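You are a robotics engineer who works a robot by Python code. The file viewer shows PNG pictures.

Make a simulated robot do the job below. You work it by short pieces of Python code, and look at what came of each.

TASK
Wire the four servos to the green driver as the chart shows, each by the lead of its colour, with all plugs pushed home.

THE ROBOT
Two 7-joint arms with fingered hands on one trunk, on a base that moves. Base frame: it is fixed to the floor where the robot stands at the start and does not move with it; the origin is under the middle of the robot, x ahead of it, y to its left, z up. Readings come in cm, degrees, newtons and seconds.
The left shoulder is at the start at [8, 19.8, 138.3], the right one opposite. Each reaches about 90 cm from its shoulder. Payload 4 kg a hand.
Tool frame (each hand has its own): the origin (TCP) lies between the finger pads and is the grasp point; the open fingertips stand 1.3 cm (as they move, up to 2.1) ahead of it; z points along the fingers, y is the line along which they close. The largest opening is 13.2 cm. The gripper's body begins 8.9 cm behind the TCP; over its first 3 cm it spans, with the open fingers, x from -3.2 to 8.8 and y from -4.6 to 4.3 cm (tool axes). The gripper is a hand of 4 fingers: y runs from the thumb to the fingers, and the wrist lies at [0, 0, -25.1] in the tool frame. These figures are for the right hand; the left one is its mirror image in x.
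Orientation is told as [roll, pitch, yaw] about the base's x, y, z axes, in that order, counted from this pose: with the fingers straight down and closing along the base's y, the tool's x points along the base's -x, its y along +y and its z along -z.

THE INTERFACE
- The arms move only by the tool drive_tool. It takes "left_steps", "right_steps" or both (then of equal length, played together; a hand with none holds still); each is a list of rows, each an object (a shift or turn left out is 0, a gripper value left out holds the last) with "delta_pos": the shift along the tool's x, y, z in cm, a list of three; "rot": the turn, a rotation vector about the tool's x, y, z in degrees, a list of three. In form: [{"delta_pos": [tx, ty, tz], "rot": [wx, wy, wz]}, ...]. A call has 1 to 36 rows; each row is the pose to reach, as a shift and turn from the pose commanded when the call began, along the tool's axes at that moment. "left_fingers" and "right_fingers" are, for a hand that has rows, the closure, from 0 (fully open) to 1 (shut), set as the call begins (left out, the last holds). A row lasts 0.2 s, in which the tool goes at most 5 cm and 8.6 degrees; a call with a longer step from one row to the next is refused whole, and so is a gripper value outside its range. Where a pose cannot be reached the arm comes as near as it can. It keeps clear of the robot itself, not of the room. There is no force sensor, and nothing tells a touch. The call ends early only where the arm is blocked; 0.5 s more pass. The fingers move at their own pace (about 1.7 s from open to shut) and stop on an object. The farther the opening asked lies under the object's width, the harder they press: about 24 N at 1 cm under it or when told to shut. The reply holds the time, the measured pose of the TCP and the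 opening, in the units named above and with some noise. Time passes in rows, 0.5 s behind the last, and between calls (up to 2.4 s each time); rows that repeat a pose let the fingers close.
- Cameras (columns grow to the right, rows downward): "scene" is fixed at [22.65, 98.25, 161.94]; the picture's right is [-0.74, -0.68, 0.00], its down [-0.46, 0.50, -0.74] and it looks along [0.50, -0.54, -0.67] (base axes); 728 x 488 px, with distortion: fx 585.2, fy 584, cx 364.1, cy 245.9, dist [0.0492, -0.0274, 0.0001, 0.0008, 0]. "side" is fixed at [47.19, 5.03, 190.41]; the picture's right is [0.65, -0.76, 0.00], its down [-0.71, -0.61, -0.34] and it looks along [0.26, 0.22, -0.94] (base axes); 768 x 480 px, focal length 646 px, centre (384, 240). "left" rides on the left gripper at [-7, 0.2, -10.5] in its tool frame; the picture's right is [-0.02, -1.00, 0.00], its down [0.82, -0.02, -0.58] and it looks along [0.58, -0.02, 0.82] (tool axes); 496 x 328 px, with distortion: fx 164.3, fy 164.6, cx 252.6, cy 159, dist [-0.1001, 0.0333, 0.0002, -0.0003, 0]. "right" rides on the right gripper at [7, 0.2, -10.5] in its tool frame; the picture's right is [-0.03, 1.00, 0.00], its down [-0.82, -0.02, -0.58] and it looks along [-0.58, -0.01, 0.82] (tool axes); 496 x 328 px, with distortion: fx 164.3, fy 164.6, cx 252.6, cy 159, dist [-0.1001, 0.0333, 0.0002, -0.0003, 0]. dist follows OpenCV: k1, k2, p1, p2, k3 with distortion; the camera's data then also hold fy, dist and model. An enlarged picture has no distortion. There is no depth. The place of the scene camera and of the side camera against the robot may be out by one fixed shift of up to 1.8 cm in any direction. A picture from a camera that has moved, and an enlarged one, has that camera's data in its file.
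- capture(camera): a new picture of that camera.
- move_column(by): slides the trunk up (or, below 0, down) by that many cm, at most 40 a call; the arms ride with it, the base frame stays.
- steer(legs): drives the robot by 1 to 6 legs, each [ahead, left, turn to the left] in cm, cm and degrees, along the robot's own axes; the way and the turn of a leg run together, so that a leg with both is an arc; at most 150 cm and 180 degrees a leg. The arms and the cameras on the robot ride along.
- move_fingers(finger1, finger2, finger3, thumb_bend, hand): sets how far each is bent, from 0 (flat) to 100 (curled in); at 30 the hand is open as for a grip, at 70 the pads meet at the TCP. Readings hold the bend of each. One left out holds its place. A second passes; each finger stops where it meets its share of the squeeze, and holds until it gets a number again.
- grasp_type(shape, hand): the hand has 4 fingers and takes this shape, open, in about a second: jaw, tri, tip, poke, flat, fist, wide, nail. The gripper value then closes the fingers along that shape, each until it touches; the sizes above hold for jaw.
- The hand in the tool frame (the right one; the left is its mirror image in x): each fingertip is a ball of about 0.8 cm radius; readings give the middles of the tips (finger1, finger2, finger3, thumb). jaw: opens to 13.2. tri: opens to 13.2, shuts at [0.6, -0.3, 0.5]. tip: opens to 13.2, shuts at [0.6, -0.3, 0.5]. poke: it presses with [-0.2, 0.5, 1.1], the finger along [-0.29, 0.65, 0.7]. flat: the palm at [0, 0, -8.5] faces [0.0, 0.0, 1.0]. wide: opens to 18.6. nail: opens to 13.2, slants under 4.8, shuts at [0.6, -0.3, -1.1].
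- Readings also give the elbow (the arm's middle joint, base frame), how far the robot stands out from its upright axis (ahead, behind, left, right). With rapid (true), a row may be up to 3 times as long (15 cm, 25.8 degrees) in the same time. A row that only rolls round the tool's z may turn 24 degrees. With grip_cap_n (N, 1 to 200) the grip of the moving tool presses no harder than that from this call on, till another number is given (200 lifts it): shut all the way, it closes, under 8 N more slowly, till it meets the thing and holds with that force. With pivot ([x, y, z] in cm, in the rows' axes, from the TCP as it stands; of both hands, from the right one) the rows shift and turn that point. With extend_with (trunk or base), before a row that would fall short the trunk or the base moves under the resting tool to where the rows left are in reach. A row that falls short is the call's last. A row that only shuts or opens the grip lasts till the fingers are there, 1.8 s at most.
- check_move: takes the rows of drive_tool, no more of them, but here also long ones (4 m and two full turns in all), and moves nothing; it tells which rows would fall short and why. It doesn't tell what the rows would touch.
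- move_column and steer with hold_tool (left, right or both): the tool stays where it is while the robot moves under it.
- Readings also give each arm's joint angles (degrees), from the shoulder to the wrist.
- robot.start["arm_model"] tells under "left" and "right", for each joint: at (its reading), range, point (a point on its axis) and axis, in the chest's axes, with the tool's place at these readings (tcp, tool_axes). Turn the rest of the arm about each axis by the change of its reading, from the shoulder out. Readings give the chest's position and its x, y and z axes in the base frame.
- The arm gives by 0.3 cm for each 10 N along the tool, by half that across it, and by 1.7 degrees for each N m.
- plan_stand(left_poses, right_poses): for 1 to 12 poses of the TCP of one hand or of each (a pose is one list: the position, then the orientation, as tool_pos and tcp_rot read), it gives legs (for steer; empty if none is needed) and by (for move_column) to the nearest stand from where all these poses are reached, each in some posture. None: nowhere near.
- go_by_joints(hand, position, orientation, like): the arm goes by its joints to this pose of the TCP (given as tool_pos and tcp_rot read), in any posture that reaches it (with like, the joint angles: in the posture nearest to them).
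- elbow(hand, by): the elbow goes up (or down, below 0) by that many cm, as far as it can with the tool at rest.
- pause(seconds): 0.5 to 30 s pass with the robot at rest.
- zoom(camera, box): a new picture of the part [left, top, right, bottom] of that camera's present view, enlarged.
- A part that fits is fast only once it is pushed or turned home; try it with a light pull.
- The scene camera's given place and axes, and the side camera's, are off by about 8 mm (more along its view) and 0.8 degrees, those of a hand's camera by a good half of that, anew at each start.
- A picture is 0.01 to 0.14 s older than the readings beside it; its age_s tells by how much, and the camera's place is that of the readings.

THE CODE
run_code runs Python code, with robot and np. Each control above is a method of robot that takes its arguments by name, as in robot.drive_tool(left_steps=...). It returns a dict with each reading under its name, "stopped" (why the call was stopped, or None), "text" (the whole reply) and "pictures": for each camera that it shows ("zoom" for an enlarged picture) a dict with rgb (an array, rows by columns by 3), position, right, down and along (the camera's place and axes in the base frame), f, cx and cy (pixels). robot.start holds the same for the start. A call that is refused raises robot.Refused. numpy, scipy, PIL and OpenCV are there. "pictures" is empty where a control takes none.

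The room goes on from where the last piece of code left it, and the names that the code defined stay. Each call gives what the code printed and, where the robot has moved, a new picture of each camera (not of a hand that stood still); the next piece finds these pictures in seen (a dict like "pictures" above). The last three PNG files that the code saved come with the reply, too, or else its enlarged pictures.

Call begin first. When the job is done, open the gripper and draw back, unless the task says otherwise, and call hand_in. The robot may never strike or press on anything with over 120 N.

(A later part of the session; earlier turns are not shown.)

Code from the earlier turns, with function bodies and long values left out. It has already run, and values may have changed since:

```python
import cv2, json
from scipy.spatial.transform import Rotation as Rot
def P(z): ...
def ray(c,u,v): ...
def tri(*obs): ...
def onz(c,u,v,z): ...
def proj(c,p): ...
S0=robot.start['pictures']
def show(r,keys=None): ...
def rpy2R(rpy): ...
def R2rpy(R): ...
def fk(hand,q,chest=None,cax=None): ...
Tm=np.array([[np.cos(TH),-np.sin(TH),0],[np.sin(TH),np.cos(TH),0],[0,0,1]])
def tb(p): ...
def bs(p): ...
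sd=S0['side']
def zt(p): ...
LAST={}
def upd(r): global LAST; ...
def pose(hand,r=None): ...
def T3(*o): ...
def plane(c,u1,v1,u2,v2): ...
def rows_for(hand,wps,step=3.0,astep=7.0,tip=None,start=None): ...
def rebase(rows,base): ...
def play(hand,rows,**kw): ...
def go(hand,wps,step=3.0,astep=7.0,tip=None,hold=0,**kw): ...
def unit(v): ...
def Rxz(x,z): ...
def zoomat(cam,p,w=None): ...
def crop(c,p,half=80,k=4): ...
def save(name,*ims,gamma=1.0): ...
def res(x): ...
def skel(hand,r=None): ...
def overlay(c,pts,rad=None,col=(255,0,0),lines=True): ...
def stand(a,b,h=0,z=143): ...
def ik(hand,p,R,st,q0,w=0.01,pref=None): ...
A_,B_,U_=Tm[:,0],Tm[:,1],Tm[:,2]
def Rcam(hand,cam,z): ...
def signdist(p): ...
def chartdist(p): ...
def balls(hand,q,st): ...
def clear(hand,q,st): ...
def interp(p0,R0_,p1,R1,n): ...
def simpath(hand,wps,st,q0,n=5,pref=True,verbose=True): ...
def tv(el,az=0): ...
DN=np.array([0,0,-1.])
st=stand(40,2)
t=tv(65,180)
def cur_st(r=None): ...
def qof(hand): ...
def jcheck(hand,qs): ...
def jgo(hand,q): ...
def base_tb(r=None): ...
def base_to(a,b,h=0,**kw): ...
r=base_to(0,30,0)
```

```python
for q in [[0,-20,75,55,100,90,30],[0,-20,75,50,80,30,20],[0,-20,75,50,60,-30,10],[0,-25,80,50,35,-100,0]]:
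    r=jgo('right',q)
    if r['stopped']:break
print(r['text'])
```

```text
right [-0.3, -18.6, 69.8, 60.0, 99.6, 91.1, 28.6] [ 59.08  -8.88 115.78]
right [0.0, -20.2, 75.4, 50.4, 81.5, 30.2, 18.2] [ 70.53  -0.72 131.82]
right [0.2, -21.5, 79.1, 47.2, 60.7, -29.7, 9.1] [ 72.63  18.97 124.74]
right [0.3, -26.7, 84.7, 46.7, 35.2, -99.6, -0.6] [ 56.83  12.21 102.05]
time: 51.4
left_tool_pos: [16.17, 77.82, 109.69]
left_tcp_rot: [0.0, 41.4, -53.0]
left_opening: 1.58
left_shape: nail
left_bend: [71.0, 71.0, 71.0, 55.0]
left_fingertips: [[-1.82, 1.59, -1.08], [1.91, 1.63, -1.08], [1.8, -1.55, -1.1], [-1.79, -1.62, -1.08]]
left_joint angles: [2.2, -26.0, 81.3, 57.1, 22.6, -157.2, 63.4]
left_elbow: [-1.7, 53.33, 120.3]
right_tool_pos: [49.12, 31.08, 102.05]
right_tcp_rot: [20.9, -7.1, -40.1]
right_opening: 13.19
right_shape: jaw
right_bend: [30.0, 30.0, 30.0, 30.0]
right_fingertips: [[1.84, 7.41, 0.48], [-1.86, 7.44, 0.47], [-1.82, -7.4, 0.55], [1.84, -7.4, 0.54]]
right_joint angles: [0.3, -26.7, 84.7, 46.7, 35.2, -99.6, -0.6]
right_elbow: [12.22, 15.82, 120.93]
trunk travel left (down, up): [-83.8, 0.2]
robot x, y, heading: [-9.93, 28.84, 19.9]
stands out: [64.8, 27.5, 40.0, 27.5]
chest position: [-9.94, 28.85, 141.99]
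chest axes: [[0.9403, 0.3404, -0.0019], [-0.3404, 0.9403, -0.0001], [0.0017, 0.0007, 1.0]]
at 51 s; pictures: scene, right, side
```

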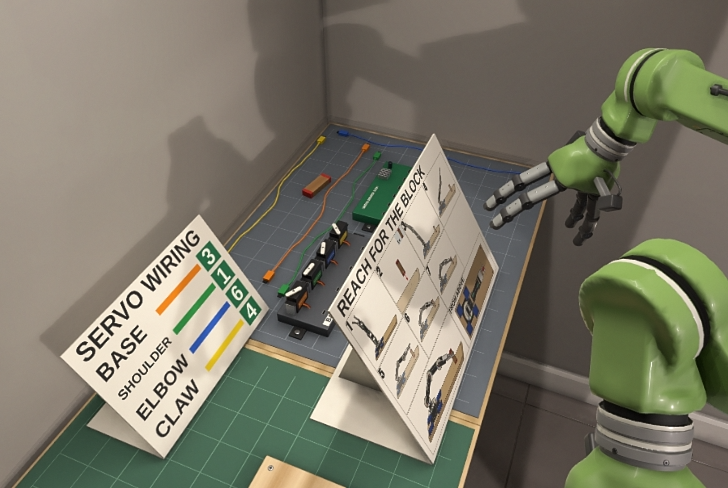

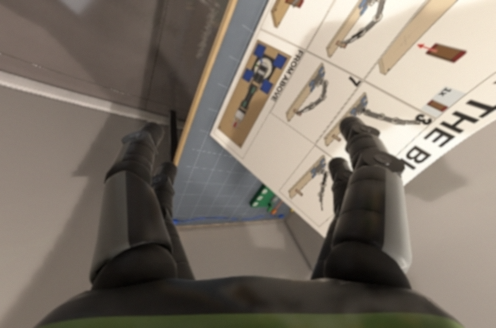

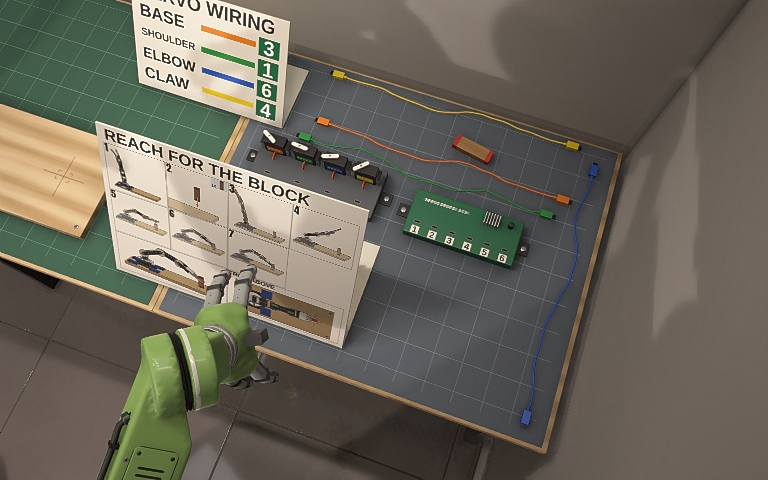

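```python
SX={'right':1,'left':-1}
def other(h): return 'left' if h=='right' else 'right'
def tipA(h): return np.array([SX[h]*1.8,0,-0.65])
def tipB(h): return np.array([-SX[h]*1.8,0,0.57])
def plan(hand,wps,tip=None,n=4):
    tip=np.zeros(3) if tip is None else np.array(tip)
    p,R=pose(hand);w=[(p,R)];pc=p+R@tip
    for pp,RR in wps:
        pc=pc if pp is None else np.array(pp);R=R if RR is None else RR
        w.append((pc-R@tip,R))
    return simpath(hand,w,cur_st(),qof(hand),n=n)
def st2(hand):
    r=LAST;print(hand,'tcp',tb(r[hand+'_tool_pos']),'q',np.array(r[hand+'_joint angles']).round(0),'chest z',r['chest position'][2],min(clear(hand,qof(hand),cur_st()).items(),key=lambda x:x[1][0]))
r=upd(robot.grasp_type(shape='nail',hand='right'))
r=upd(robot.drive_tool(right_steps=[{}],right_fingers=0.9))
r=upd(robot.grasp_type(shape='jaw',hand='left'))
r=upd(robot.move_fingers(finger1=92,finger2=58,finger3=58,thumb_bend=45,hand='left'))
r=upd(robot.pause(seconds=1))
t=tv(65,180);G=np.array([50,36,102.])
RA=Rcam('right',-t,[0,1,0]);RB=Rcam('left',[0,0,1],t)
wA=[(bs([50,22,102]),Rcam('right',[1,.6,.3],[0,.6,-1])),(bs(G+0.45*t),RA)]
wB=[(bs([48,56,108]),Rcam('left',[-1,-.3,0],DN)),(bs(G-7.5*t+[0,14,0]),RB),(bs(G-7.5*t),RB)]
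plan('right',wA,tipA('right'));plan('left',wB,tipB('left'))
```

```text
[  0. -29.  95.  34.  33. -94.  -3.] 0.0 ('sign', (12.5, 'knuckle'))
   [   3.  -26.   95.   24.   70. -116.   94.] 0.0 ('sign', (13.0, 'knuckle'))
   [  -2.    2.   54.    2.  125. -108.   28.] 0.0 ('sign', (13.1, 'knuckle'))
   [   2.  -31.   95.   42.   15. -146.   58.] 0.0 ('sign', (28.5, 'cam'))
   [   8.  -28.   95.   48.   66. -154.  -16.] 0.0 ('sign', (25.2, 'knuckle'))
   [   0.   17.   79.    2.   74. -164.  -16.] 2.33 ('sign', (18.8, 'knuckle'))
   [ -14.   27.   68.    2.   82. -164.    1.] 2.29 ('sign', (18.7, 'knuckle'))
at 58 s; pictures: scene, right, left, side
```

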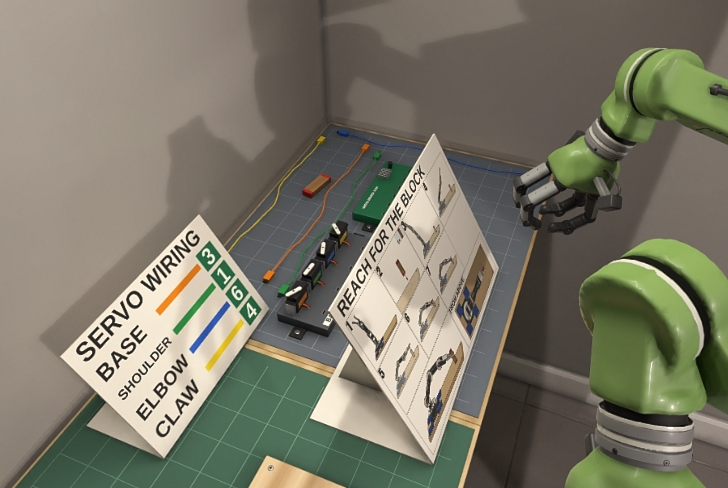

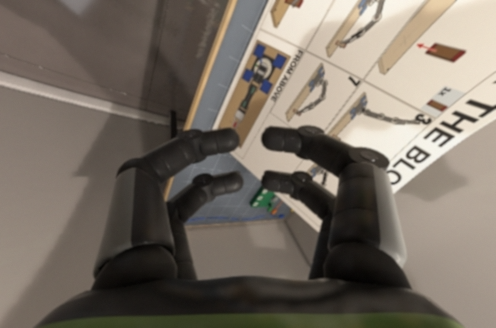

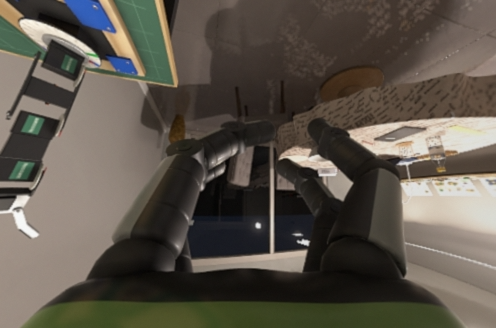

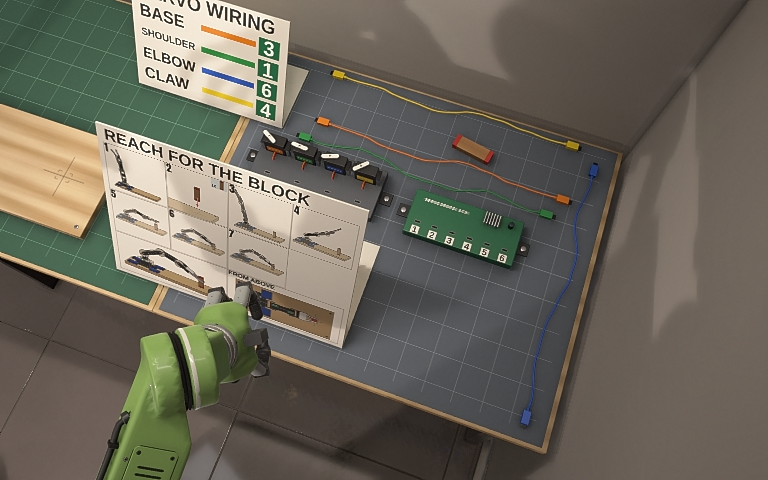

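```python
t=tv(68,180);G=np.array([49,36,97.])
RA=Rcam('right',-t,[0,1,0]);RB=Rcam('left',[0,0,1],t)
wA=[(bs([48,22,99]),Rcam('right',[1,.6,.3],[0,.6,-1])),(bs(G+0.45*t),RA)]
wB=[(bs([48,56,103]),Rcam('left',[-1,-.3,0],DN)),(bs(G-6.5*t+[0,14,0]),RB),(bs(G-6.5*t),RB)]
plan('right',wA,tipA('right'));plan('left',wB,tipB('left'))
r=go('right',wA,tip=tipA('right'));st2('right')
r=go('left',wB[:2],tip=tipB('left'));st2('left')
show(r)
```

```text
[  0. -29.  95.  34.  33. -94.  -3.] 0.0 ('sign', (12.5, 'knuckle'))
   [   3.  -32.   95.   26.   67. -111.   89.] 0.0 ('sign', (13.1, 'knuckle'))
   [  -2.   13.   36.    2.  125. -108.   17.] 0.0 ('sign', (11.3, 'knuckle'))
   [   2.  -31.   95.   42.   15. -146.   58.] 0.0 ('sign', (28.5, 'cam'))
   [   8.  -31.   95.   43.   51. -136.  -31.] 0.0 ('sign', (22.9, 'knuckle'))
   [   0.   12.   79.    2.   65. -154.  -25.] 0.01 ('sign', (18.2, 'knuckle'))
   [ -15.   19.   72.    2.   68. -150.  -11.] 0.0 ('sign', (18.1, 'knuckle'))
right tcp [48.12 36.69 95.1 ] q [  -2.    5.   39.   15.  125. -108.   24.] chest z 140.97 ('sign', (11.6, 'knuckle'))
left tcp [ 50.08  50.05 104.22] q [   0.   10.   78.    7.   75. -165.  -14.] chest z 141.08 ('sign', (18.2, 'knuckle'))
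time 68.4 | stopped None | left_tool_pos [29.72, 64.27, 104.22] | left_tcp_rot [-0.1, -22.2, -159.7] | left_opening 1.88 | right_tool_pos [32.47, 51.01, 95.12] | right_tcp_rot [-89.3, 68.2, -159.2] | right_opening 1.34 |
at 68 s; pictures: scene, right, left, side
```

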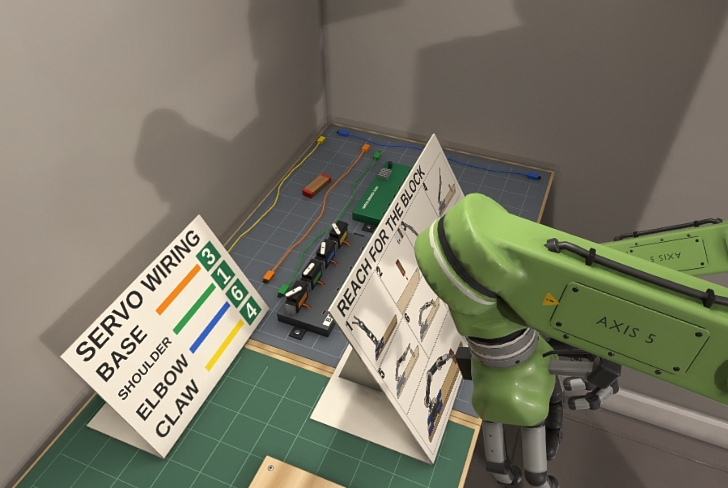

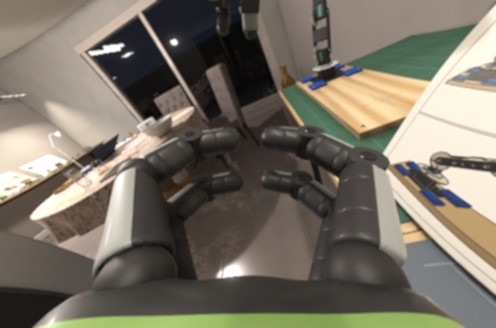

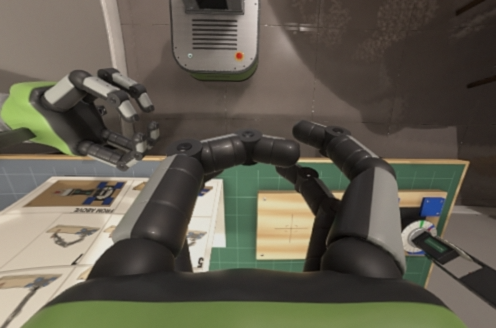

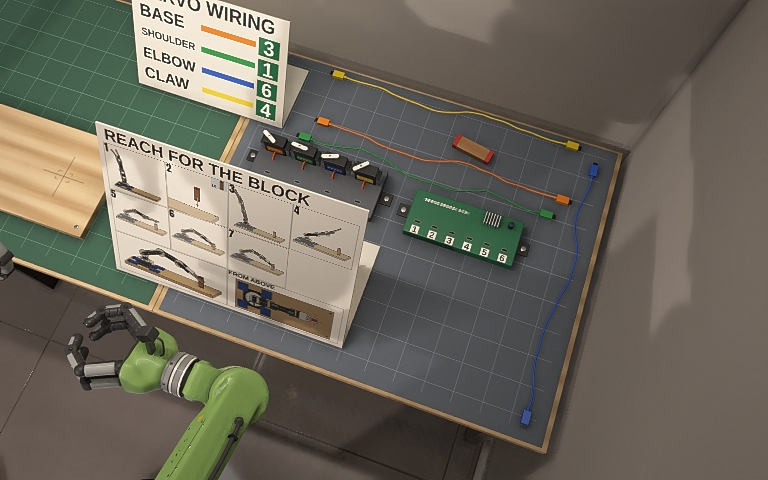

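```python
def tipw(hand,tip): 
    p,R=pose(hand);return p+R@np.array(tip)
r=go('left',[(bs(G-6.0*t),RB)],tip=tipB('left'),step=2);st2('left')
rows=rows_for('left',[(bs(G-0.5*t),RB)],step=0.5,tip=tipB('left'))
print(robot.check_move(left_steps=rows)['text'][:600])
r=go('left',[(bs(G-2.5*t),RB)],tip=tipB('left'),step=0.5);st2('left')
print(tb(tipw('left',tipB('left')))-G, tb(tipw('right',tipA('right')))-G)
za=robot.zoom(camera='right',box=[130,20,370,220])
zb=robot.zoom(camera='scene',box=[470,330,650,470])
zc=robot.zoom(camera='side',box=[30,260,210,420])
```

```text
left tcp [ 49.46  35.86 103.72] q [ -16.   15.   74.    7.   75. -158.   -4.] chest z 140.75 ('sign', (18.3, 'knuckle'))
every row is in reach
left fingertips at the last pose, as now bent (base frame): [[31.3, 52.1, 102.1], [34.9, 48.2, 97.6], [32.9, 53.7, 97.6], [29.7, 53.4, 99.4]]
left tcp [ 48.7   36.17 100.51] q [ -16.   12.   70.   13.   72. -154.   -7.] chest z 140.75 ('sign', (17.5, 'knuckle'))
[1.16 0.17 2.3 ] [-0.18  0.19 -0.32]
at 72 s; pictures: scene, left, side, 084_zoom.png, 085_zoom.png, 086_zoom.png
```

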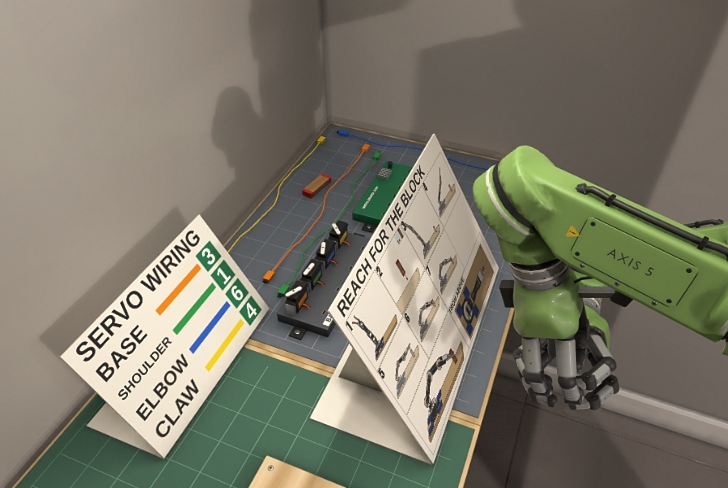

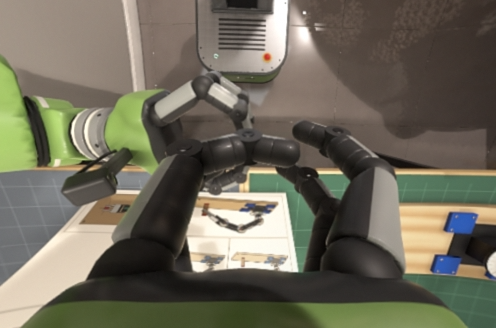

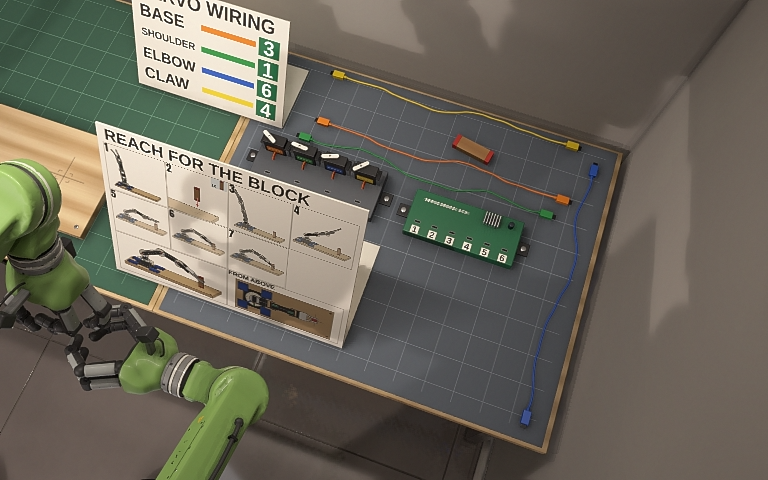

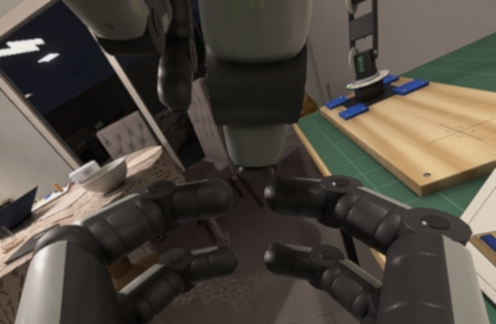

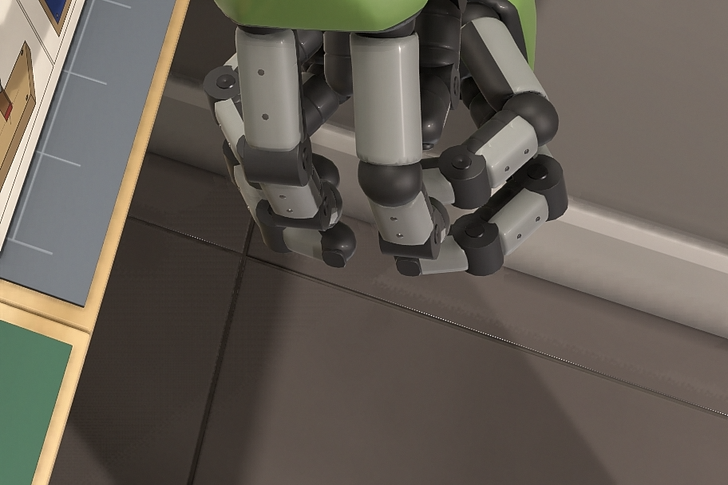

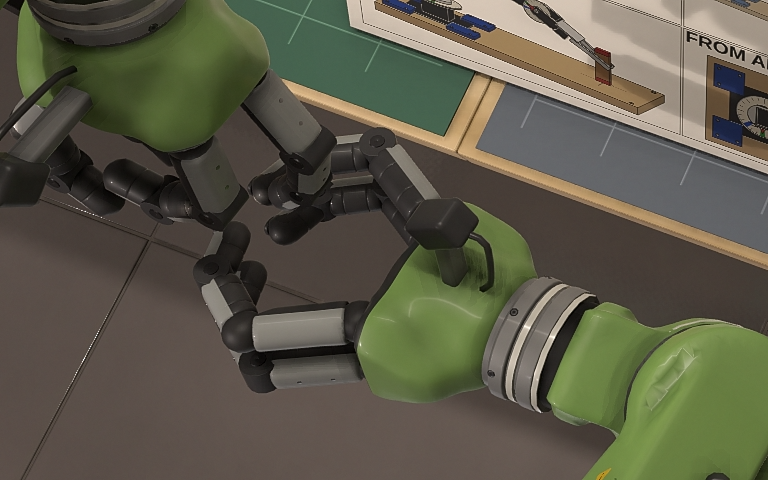

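```python
Gw=tipw('right',tipA('right'))-0.45*bs(t)
r=go('left',[(Gw-0.6*bs(t),RB)],tip=tipB('left'),step=0.4,hold=1);st2('left')
print(tb(tipw('left',tipB('left'))-Gw), tb(tipw('right',tipA('right'))-Gw))
print(r['left_fingertips'],r['right_fingertips'])
za=robot.zoom(camera='right',box=[130,20,370,220])
zb=robot.zoom(camera='scene',box=[490,340,630,450])
zc=robot.zoom(camera='side',box=[30,280,190,400])
```

```text
left tcp [47.63 36.21 98.98] q [ -16.    8.   70.   16.   70. -153.   -8.] chest z 140.75 ('sign', (17.6, 'knuckle'))
[0.1  0.01 0.68] [-0.18 -0.01 -0.41]
[[-1.85, -2.0, -2.91], [1.86, 2.89, 0.48], [1.79, -2.92, 0.56], [-1.73, -3.71, 0.07]] [[1.81, 1.41, -1.13], [-1.85, 1.39, -1.06], [-1.85, -1.36, -1.11], [1.84, -1.48, -1.1]]
at 74 s; pictures: scene, left, side, 089_zoom.png, 090_zoom.png, 091_zoom.png
```

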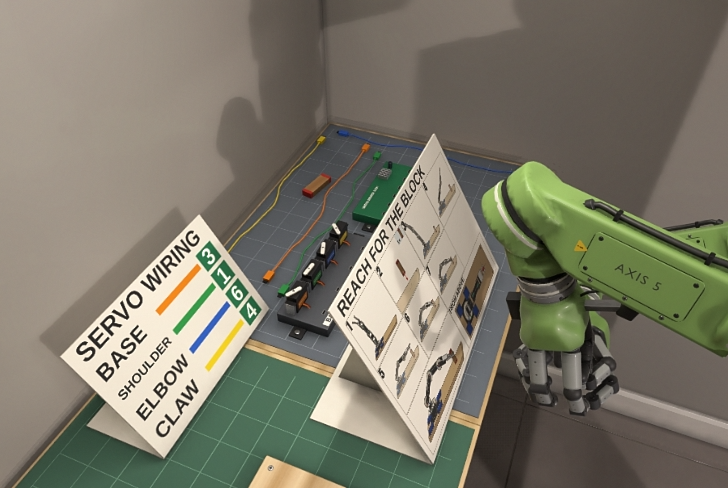

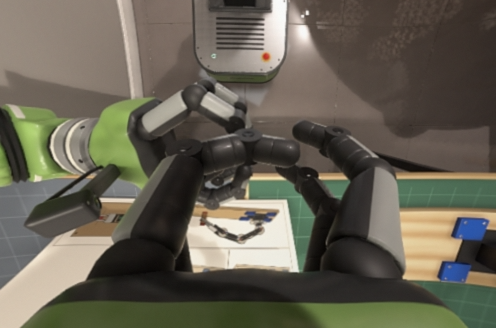

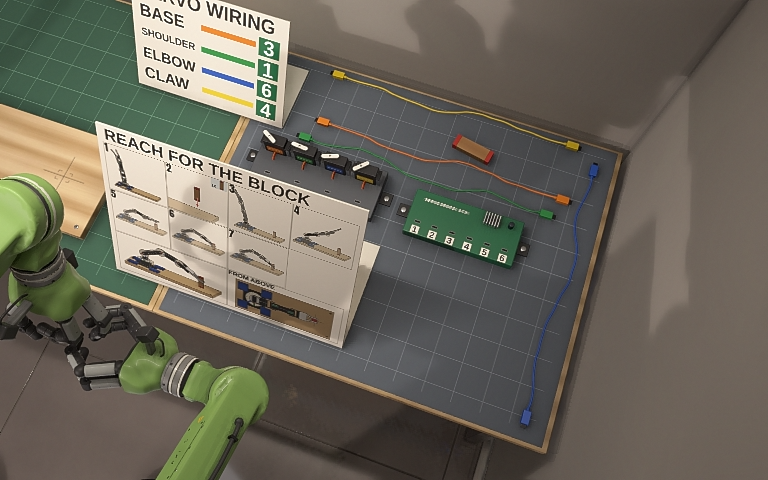

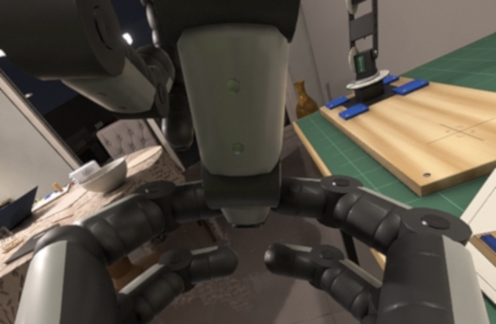

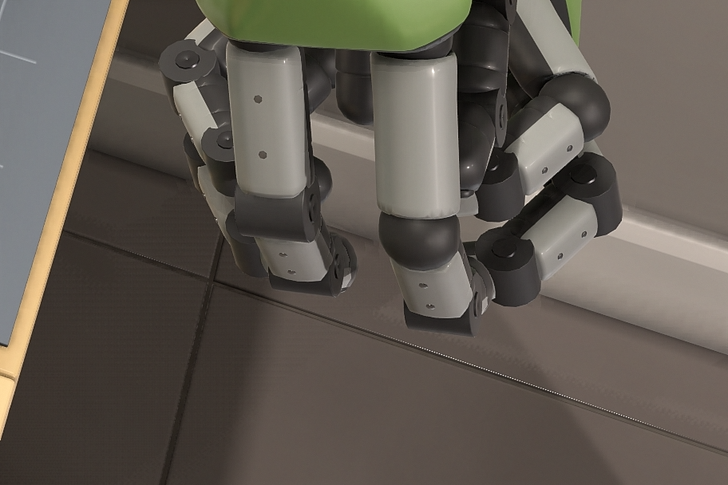

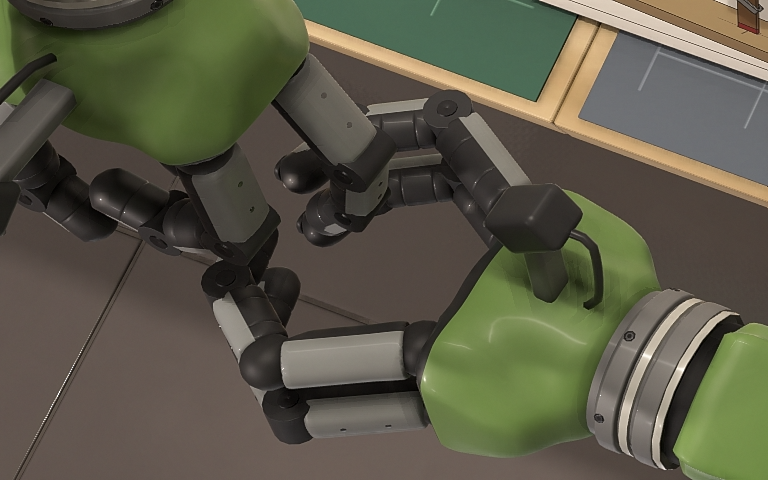

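```python
r=go('left',[(Gw-7*bs(t),RB),(Gw-7*bs(t)+14*B_,RB)],tip=tipB('left'),step=2);st2('left')
def top():
    u=LAST['trunk travel left (down, up)'][1]
    if u>0.15: upd(robot.move_column(by=float(u)))
    print('chest',LAST['chest position'][2])
def rel(a,b,z):
    x=base_tb();return bs([x[0]+a,x[1]+b,z])
wL=[(rel(48,22,108),Rcam('left',[-1,0,0],DN)),(rel(52,22,118),Rcam('left',[-1,0,0],tv(50)))]
wR=[(rel(48,-8,100),Rcam('right',[1,.6,.3],[0,.6,-1])),(rel(46,-15,100),Rcam('right',[0,1,0],DN)),(rel(44,-17,104),Rcam('right',[-1,0.2,0],tv(80)))]
plan('left',wL);plan('right',wR)
r=go('left',wL);st2('left')
r=go('right',wR);st2('right')
top();st2('left');st2('right')
print(skel('left')[2])
```

```text
left tcp [ 50.39  50.12 104.88] q [   0.   12.   80.    4.   73. -163.  -17.] chest z 140.95 ('sign', (18.4, 'knuckle'))
   [   0.   13.   80.    2.   71. -160.  -19.] 0.0 ('sign', (18.2, 'knuckle'))
   [   4.  -22.   95.   42.   64. -152.  -30.] 0.01 ('sign', (19.4, 'knuckle'))
   [   5.  -49.   95.   83.   38. -108.  -59.] 0.0 ('sign', (24.4, 'knuckle'))
   [  -2.    8.   43.    2.  125. -108.   19.] 0.0 ('sign', (11.3, 'knuckle'))
   [   1.  -26.   95.   25.   69. -115.   95.] 0.0 ('sign', (12.8, 'knuckle'))
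   [  -7.  -32.   95.   39.   45. -128.   53.] 0.0 ('sign', (15.9, 'knuckle'))
   [  -5.  -48.   95.   65.   44. -127.  -29.] 0.0 ('sign', (18.9, 'knuckle'))
left tcp [ 52.59  52.39 118.  ] q [   4.  -35.   78.   94.   44. -121.  -52.] chest z 140.9 ('sign', (27.7, 'knuckle'))
right tcp [ 44.91  13.34 103.7 ] q [  -5.  -43.   87.   70.   47. -132.  -26.] chest z 140.9 ('sign', (24.4, 'knuckle'))
chest 142.72
left tcp [ 52.61  52.3  120.09] q [   4.  -35.   79.   94.   44. -121.  -51.] chest z 142.72 ('sign', (28.6, 'knuckle'))
right tcp [ 45.1   13.29 105.96] q [  -5.  -43.   88.   70.   48. -132.  -25.] chest z 142.72 ('sign', (25.3, 'knuckle'))
[[ -9.32  50.07 152.75]
 [ -9.32  50.08 142.75]
 [-18.01  46.18 128.92]
 [ -5.    52.04 119.37]
 [  3.44  55.83 124.15]
 [ 16.2   61.55 139.48]
 [ 20.39  63.12 134.1 ]]
at 87 s; pictures: scene, right, left, side
```

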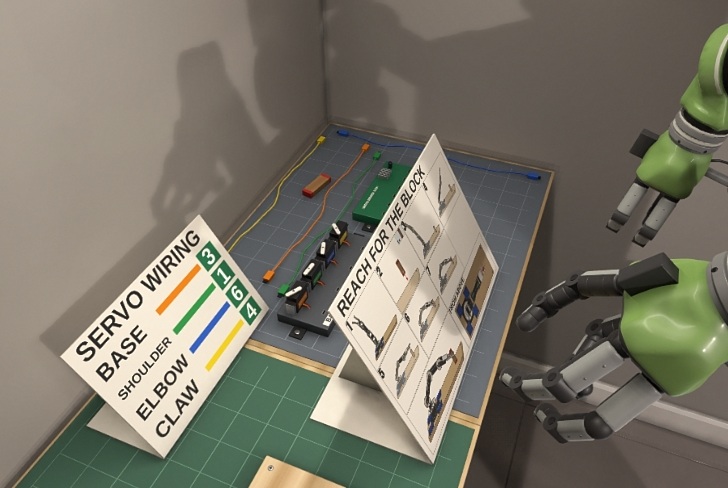

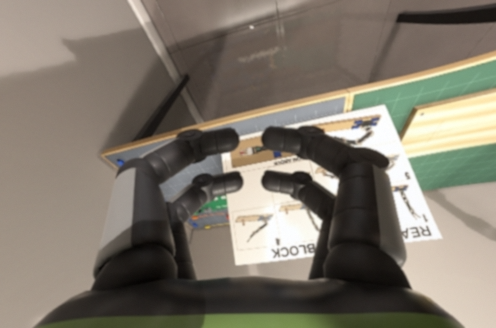

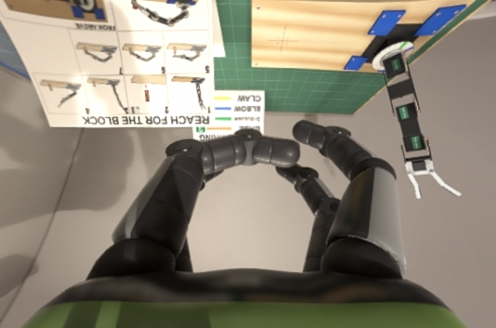

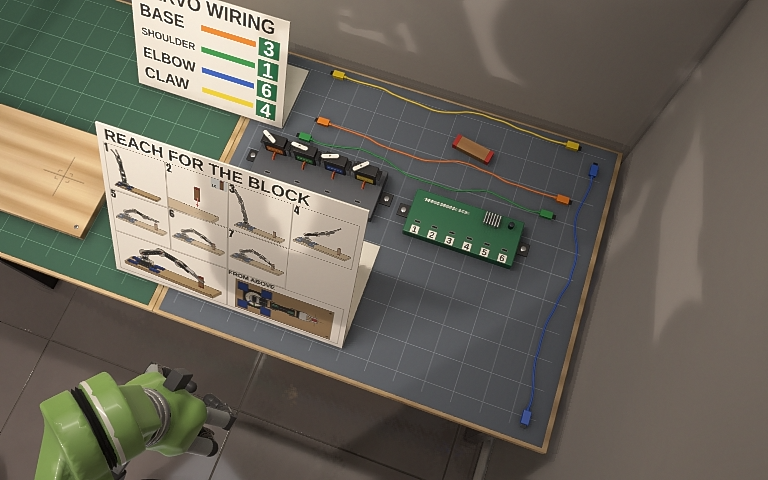

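```python
def basecheck(a,b,h=0,n=6):
    x=base_tb();o=[]
    for hand in ['left','right']:
        cm=('',(99,''))
        for s in np.linspace(0,1,n+1):
            y=x+(np.array([a,b,h])-x)*s
            cm=min([cm]+list(clear(hand,qof(hand),stand(*y,z=LAST['chest position'][2])).items()),key=lambda x:x[1][0])
        o.append(cm)
    print('basecheck',o);return min(c[1][0] for c in o)
r=upd(robot.grasp_type(shape='jaw',hand='left'))
r=upd(robot.grasp_type(shape='jaw',hand='right'))
if basecheck(5,2)>3: r=base_to(5,2)
if basecheck(38,2)>3: r=base_to(38,2)
st2('left');st2('right')
```

```text
basecheck [('sign', (24.9, 'knuckle')), ('right', (9.9, 'arm1'))]
base [ 4.81  2.   -0.7 ] [55.1, 27.5, 30.3, 27.5]
basecheck [('sign', (11.5, 'knuckle')), ('right', (9.9, 'arm1'))]
base [36.79  1.7  -1.2 ] [55.3, 27.5, 30.5, 27.5]
left tcp [ 89.24  23.17 119.99] q [   4.  -35.   79.   94.   44. -121.  -51.] chest z 142.71 ('sign', (11.7, 'cam'))
right tcp [ 81.21 -15.91 105.91] q [  -5.  -43.   88.   70.   48. -132.  -25.] chest z 142.71 ('right', (9.6, 'arm1'))
at 94 s; pictures: scene, right, left, side
```

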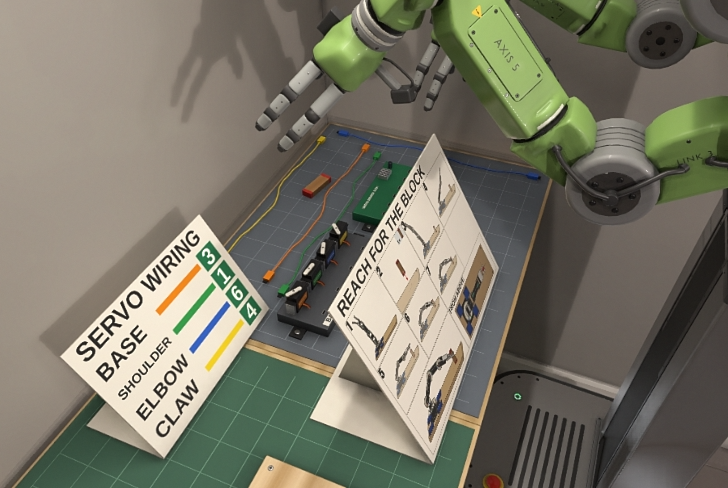

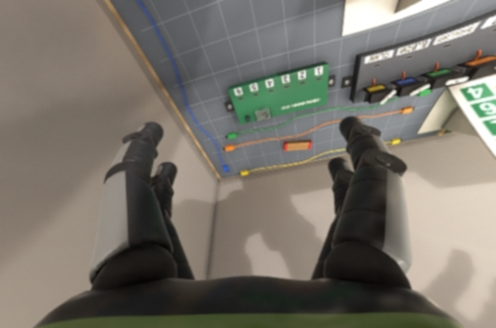

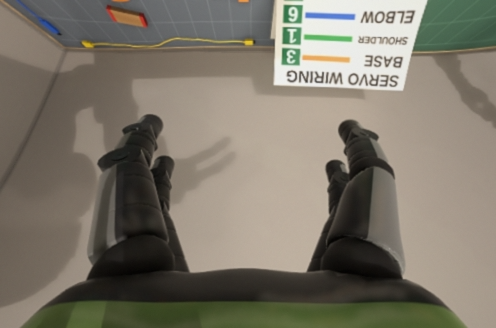

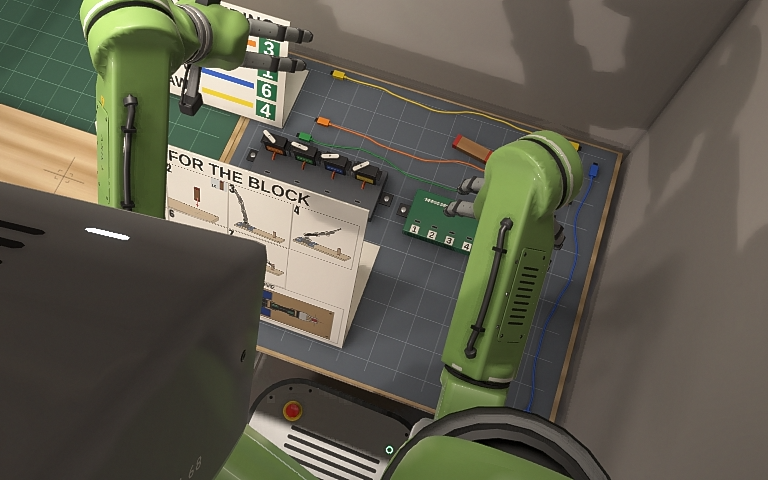

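```python
za=robot.zoom(camera='right',box=[340,30,496,130])
save('a',cv2.resize(P(za)['rgb'][::-1,::-1].copy(),None,fx=2,fy=2,interpolation=cv2.INTER_CUBIC))
print(za.keys())
L=[robot.capture(camera='right') for i in range(4)]
for x in L: print(x.get('time'),x.get('right_tool_pos'),x.get('right_tcp_rot'),x['pictures']['right']['position'],x['pictures']['right']['along']*100)
def ortho(c,a0,a1,b0,b1,z,res=0.04):
    """picture with b running left (big b at the left), a up"""
    c=P(c);bb=np.arange(b1,b0,-res);aa=np.arange(a1,a0,-res)
    Bm,Am=np.meshgrid(bb,aa);pts=np.stack([Am,Bm,np.full_like(Am,z)],-1)@Tm.T
    uv=projv(c,pts.reshape(-1,3)).reshape(*Am.shape,2).astype(np.float32)
    return cv2.remap(c['rgb'],uv[...,0],uv[...,1],cv2.INTER_LINEAR)
def projv(c,p):
    q=np.array(p,float)-c['position']
    x,y,zz=q@c['right'],q@c['down'],q@c['along'];zz=np.where(zz>0.1,zz,1e-3);x=x/zz;y=y/zz
    if c.get('dist') is not None:
        k1,k2,p1,p2,k3=c['dist'];r2=x*x+y*y;s=1+k1*r2+k2*r2*r2+k3*r2**3
        x,y=x*s+2*p1*x*y+p2*(r2+2*x*x),y*s+p1*(r2+2*y*y)+2*p2*x*y
    return np.stack([c['cx']+c['f']*x,c['cy']+c.get('fy',c['f'])*y],-1)
o1=ortho(sd,55,115,-36,36,84.3,0.08);o2=ortho(seen['right'],55,115,-36,36,84.3,0.08)
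save('b',o1,o2,gamma=0.7)
```

```text
dict_keys(['stopped', 'text', '2.98 times; it has an f, cx and cy of its own', 'pictures'])
None None None [ 73.03  11.77 115.02] [ 70.12  11.07 -70.43]
None None None [ 73.03  11.77 115.02] [ 70.12  11.07 -70.43]
None None None [ 73.03  11.77 115.02] [ 70.12  11.07 -70.43]
None None None [ 73.03  11.77 115.02] [ 70.12  11.07 -70.43]
at 94 s; pictures: a.png, b.png
```

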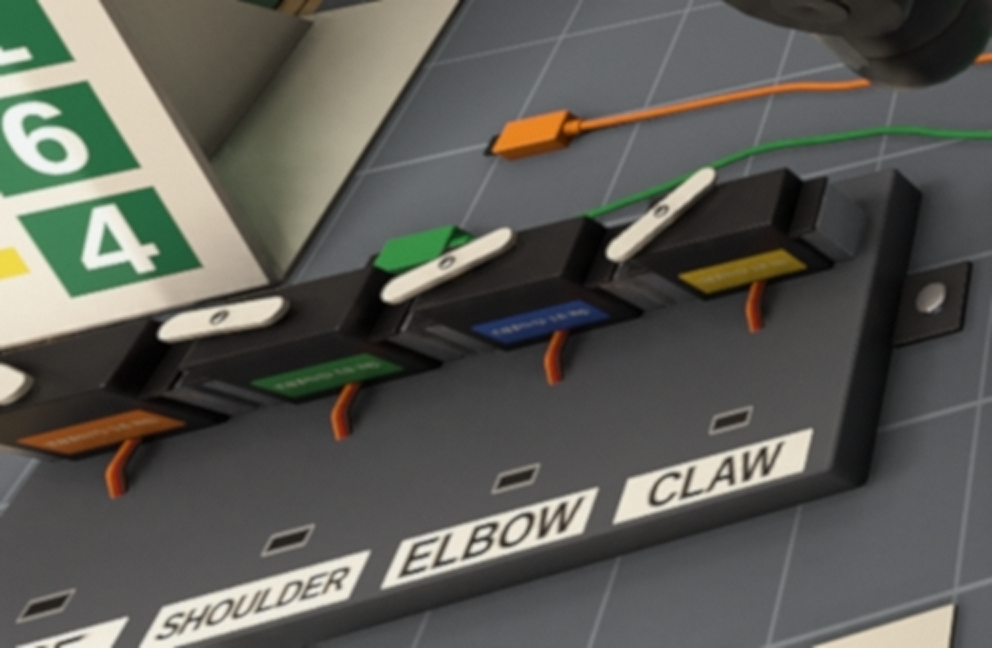

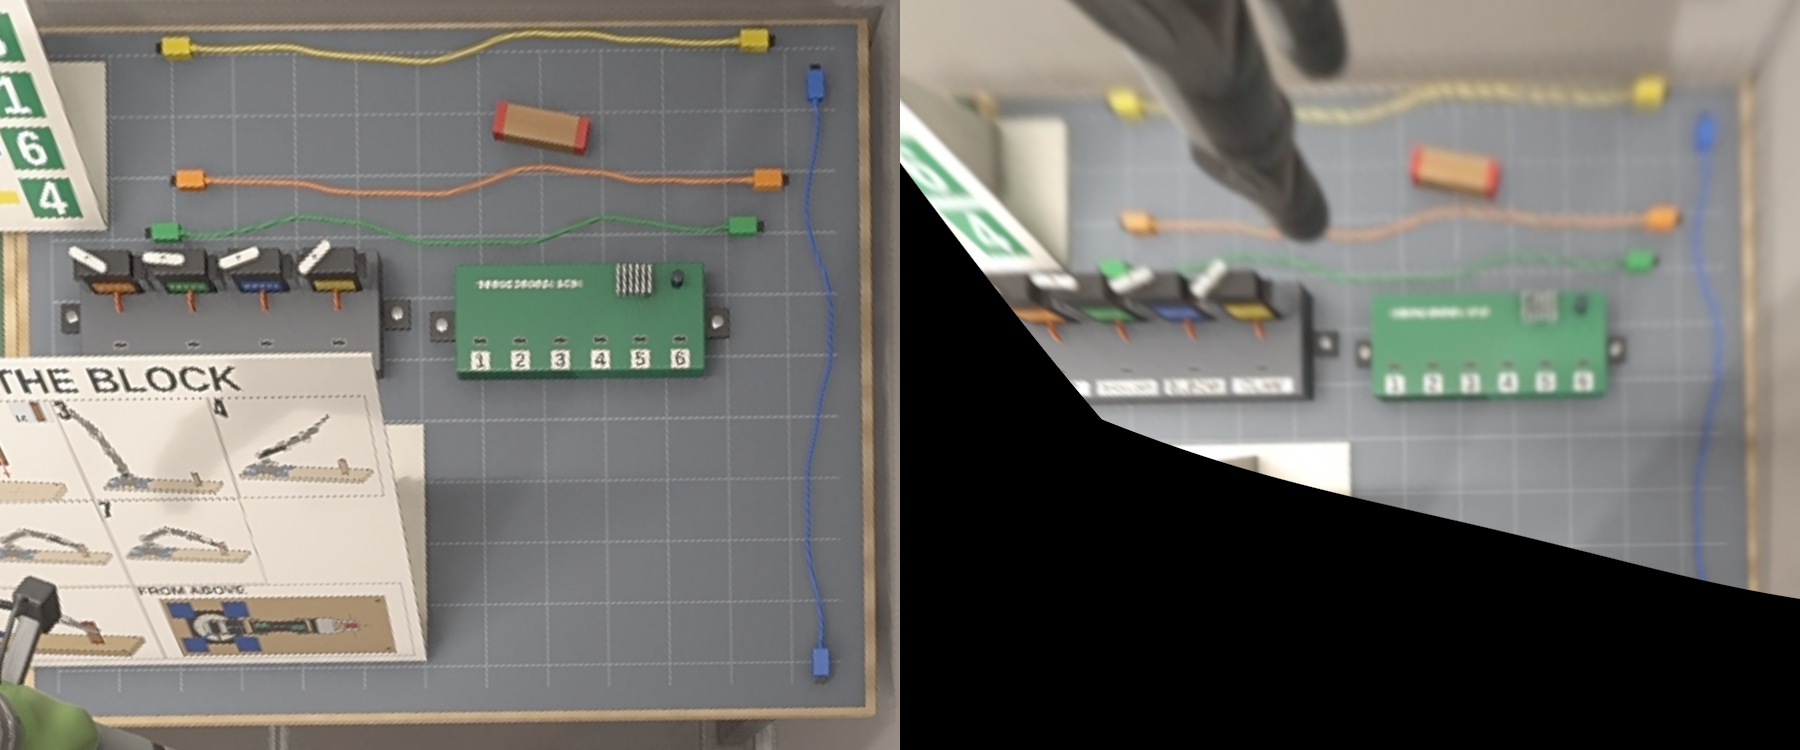

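```python
def avgpose(hand,n=3):
    ps=[];rs=[]
    for i in range(n):
        r=upd(robot.pause(seconds=0.5));p,R=pose(hand);ps.append(p);rs.append(R)
    return np.mean(ps,0),Rot.from_matrix(np.array(rs)).mean().as_matrix(),np.std(ps,0)
VIEWS=[]
def view(hand,tiles=None):
    p,R,sdv=avgpose(hand,4)
    tiles=tiles or [[0,0,166,110],[165,0,331,110],[330,0,496,110],[165,110,331,220]]
    pl,Rl=pose(hand)
    ims=[P(robot.zoom(camera=hand,box=b)) for b in tiles]
    VIEWS.append(dict(hand=hand,p=p,R=R,pl=pl,Rl=Rl,ims=ims));print('view',len(VIEWS)-1,tb(p),sdv)
def safego(hand,wps,tip=None,minclear=2.0,**kw):
    tp=np.zeros(3) if tip is None else np.array(tip)
    p,R=pose(hand);pc=p+R@tp;q=qof(hand);st=cur_st();cm=('',(99,''));em=0
    for pp,RR in wps:
        pn=pc if pp is None else np.array(pp);Rn=R if RR is None else RR
        n=max(1,int(np.linalg.norm(pn-pc)/5),int(np.degrees(Rot.from_matrix(R.T@Rn).magnitude())/20))
        for pi,Ri in interp(pc,R,pn,Rn,n):
            q,e=ik(hand,pi-Ri@tp,Ri,st,q);em=max(em,e)
            cm=min([cm]+list(clear(hand,q,st).items()),key=lambda x:x[1][0])
        pc,R=pn,Rn
    if em>0.3 or cm[1][0]<minclear:
        raise RuntimeError('path not ok: err %.2f clear %s q %s'%(em,cm,q.round(0)))
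    r=go(hand,wps,tip=tip,**kw)
    if r['stopped']: raise RuntimeError(r['stopped'])
    return r
for pos,cam,z in [([78,-16,100],[-1,0,0],DN),([76,-18,96],[0,1,0],DN),([88,-18,98],[0,1,0],DN),([84,-16,99],[1,0.5,0],DN),([82,-16,98],[0,1,0],[0.3,0.2,-1]),([84,-14,97],[-1,0,0],[0.4,0,-1]),([82,-15,97],[-0.3,-1,0],DN),([88,-14,98],[-0.5,-1,0],[0,-0.3,-1])]:
    safego('right',[(bs(pos),Rcam('right',cam,z))]);st2('right');view('right')
v=VIEWS[2];save('a',*v['ims'])
```

```text
right tcp [ 77.68 -16.06  99.88] q [  -4.  -40.   83.   65.   51. -136.  -36.] chest z 142.34 ('right', (9.8, 'arm1'))
view 0 [ 77.74 -16.02  99.98] [0.01 0.   0.01]
right tcp [ 76.09 -18.04  96.09] q [  -1.  -49.   89.   59.   42. -122.   42.] chest z 141.87 ('right', (10.4, 'arm1'))
view 1 [ 76.09 -18.04  96.09] [0. 0. 0.]
right tcp [ 88.12 -17.98  97.93] q [  -1.  -14.   79.   35.   44. -125.   44.] chest z 141.29 ('right', (10.5, 'arm1'))
view 2 [ 88.09 -17.98  97.97] [0.01 0.01 0.03]
right tcp [ 83.93 -15.95  98.97] q [  -4.  -29.   96.   32.   42. -123.  110.] chest z 140.96 ('right', (10.0, 'arm1'))
view 3 [ 83.94 -15.96  98.94] [0. 0. 0.]
right tcp [ 82.02 -15.96  97.99] q [   4.  -50.   86.   67.   45. -105.   27.] chest z 140.96 ('right', (8.3, 'wrist'))
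view 4 [ 81.92 -16.07  98.14] [0. 0. 0.]
right tcp [ 84.12 -13.88  96.91] q [  -9.  -42.   71.   76.   28. -101.  -51.] chest z 140.96 ('right', (8.9, 'arm1'))
view 5 [ 84.12 -13.87  96.99] [0.03 0.01 0.03]
right tcp [ 81.98 -15.1   96.66] q [  -5.  -27.   73.   59.   50. -134. -109.] chest z 140.96 ('right', (9.9, 'arm1'))
view 6 [ 81.99 -15.12  96.7 ] [0. 0. 0.]
right tcp [ 87.94 -13.95  98.04] q [ -16.   -7.   66.   44.   34. -135.  -91.] chest z 140.96 ('right', (10.0, 'arm1'))
view 7 [ 87.98 -13.95  98.  ] [0.01 0.01 0.01]
at 128 s; pictures: scene, right, side, a.png
```

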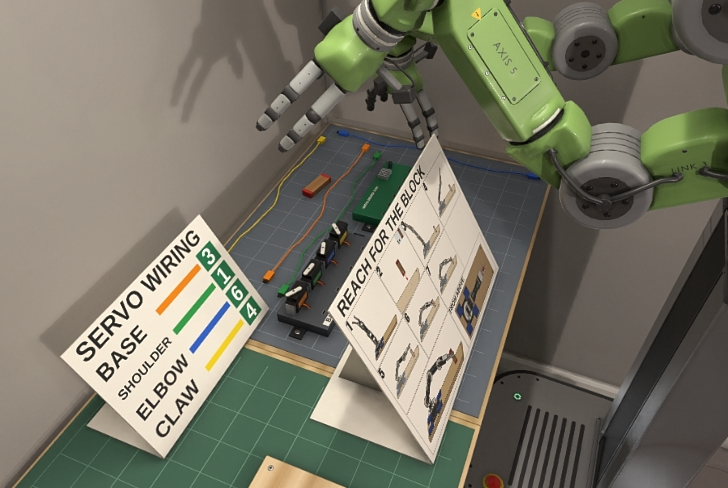

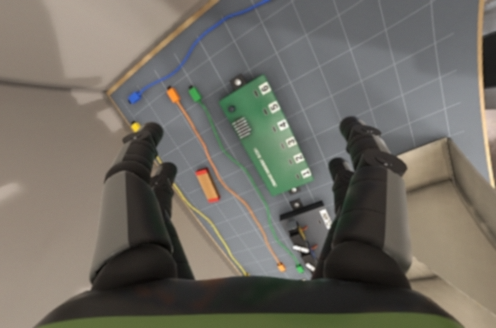

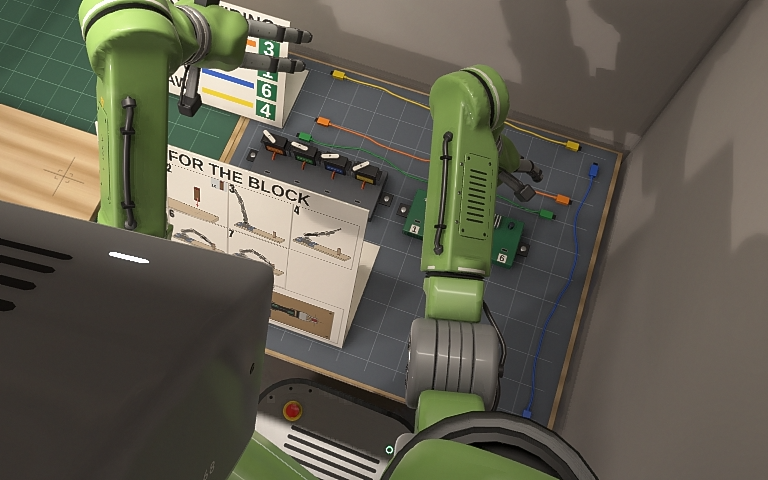

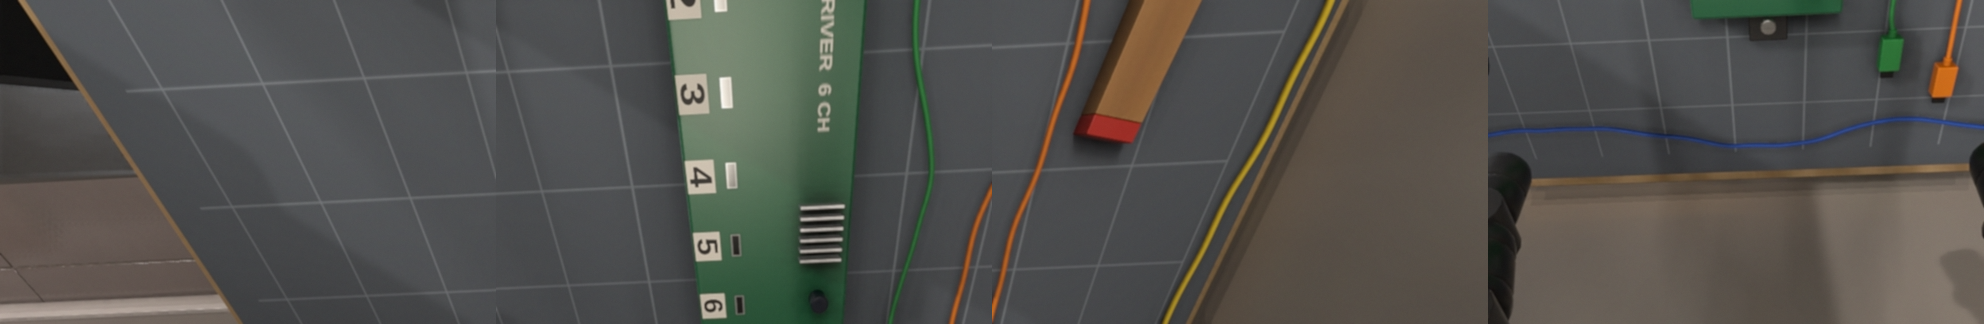

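```python
from scipy import ndimage as ndi
def vortho(ims,a0,a1,b0,b1,z,res=0.06):
    out=None
    for c in ims:
        o=ortho(c,a0,a1,b0,b1,z,res)
        out=o if out is None else np.where(o.sum(-1,keepdims=True)>out.sum(-1,keepdims=True),o,out)
    return out
save('a',*[vortho(VIEWS[i]['ims'],58,115,-36,5,81.0,0.08) for i in (0,2,6)],gamma=0.7)
```

```text
at 128 s; pictures: a.png
```

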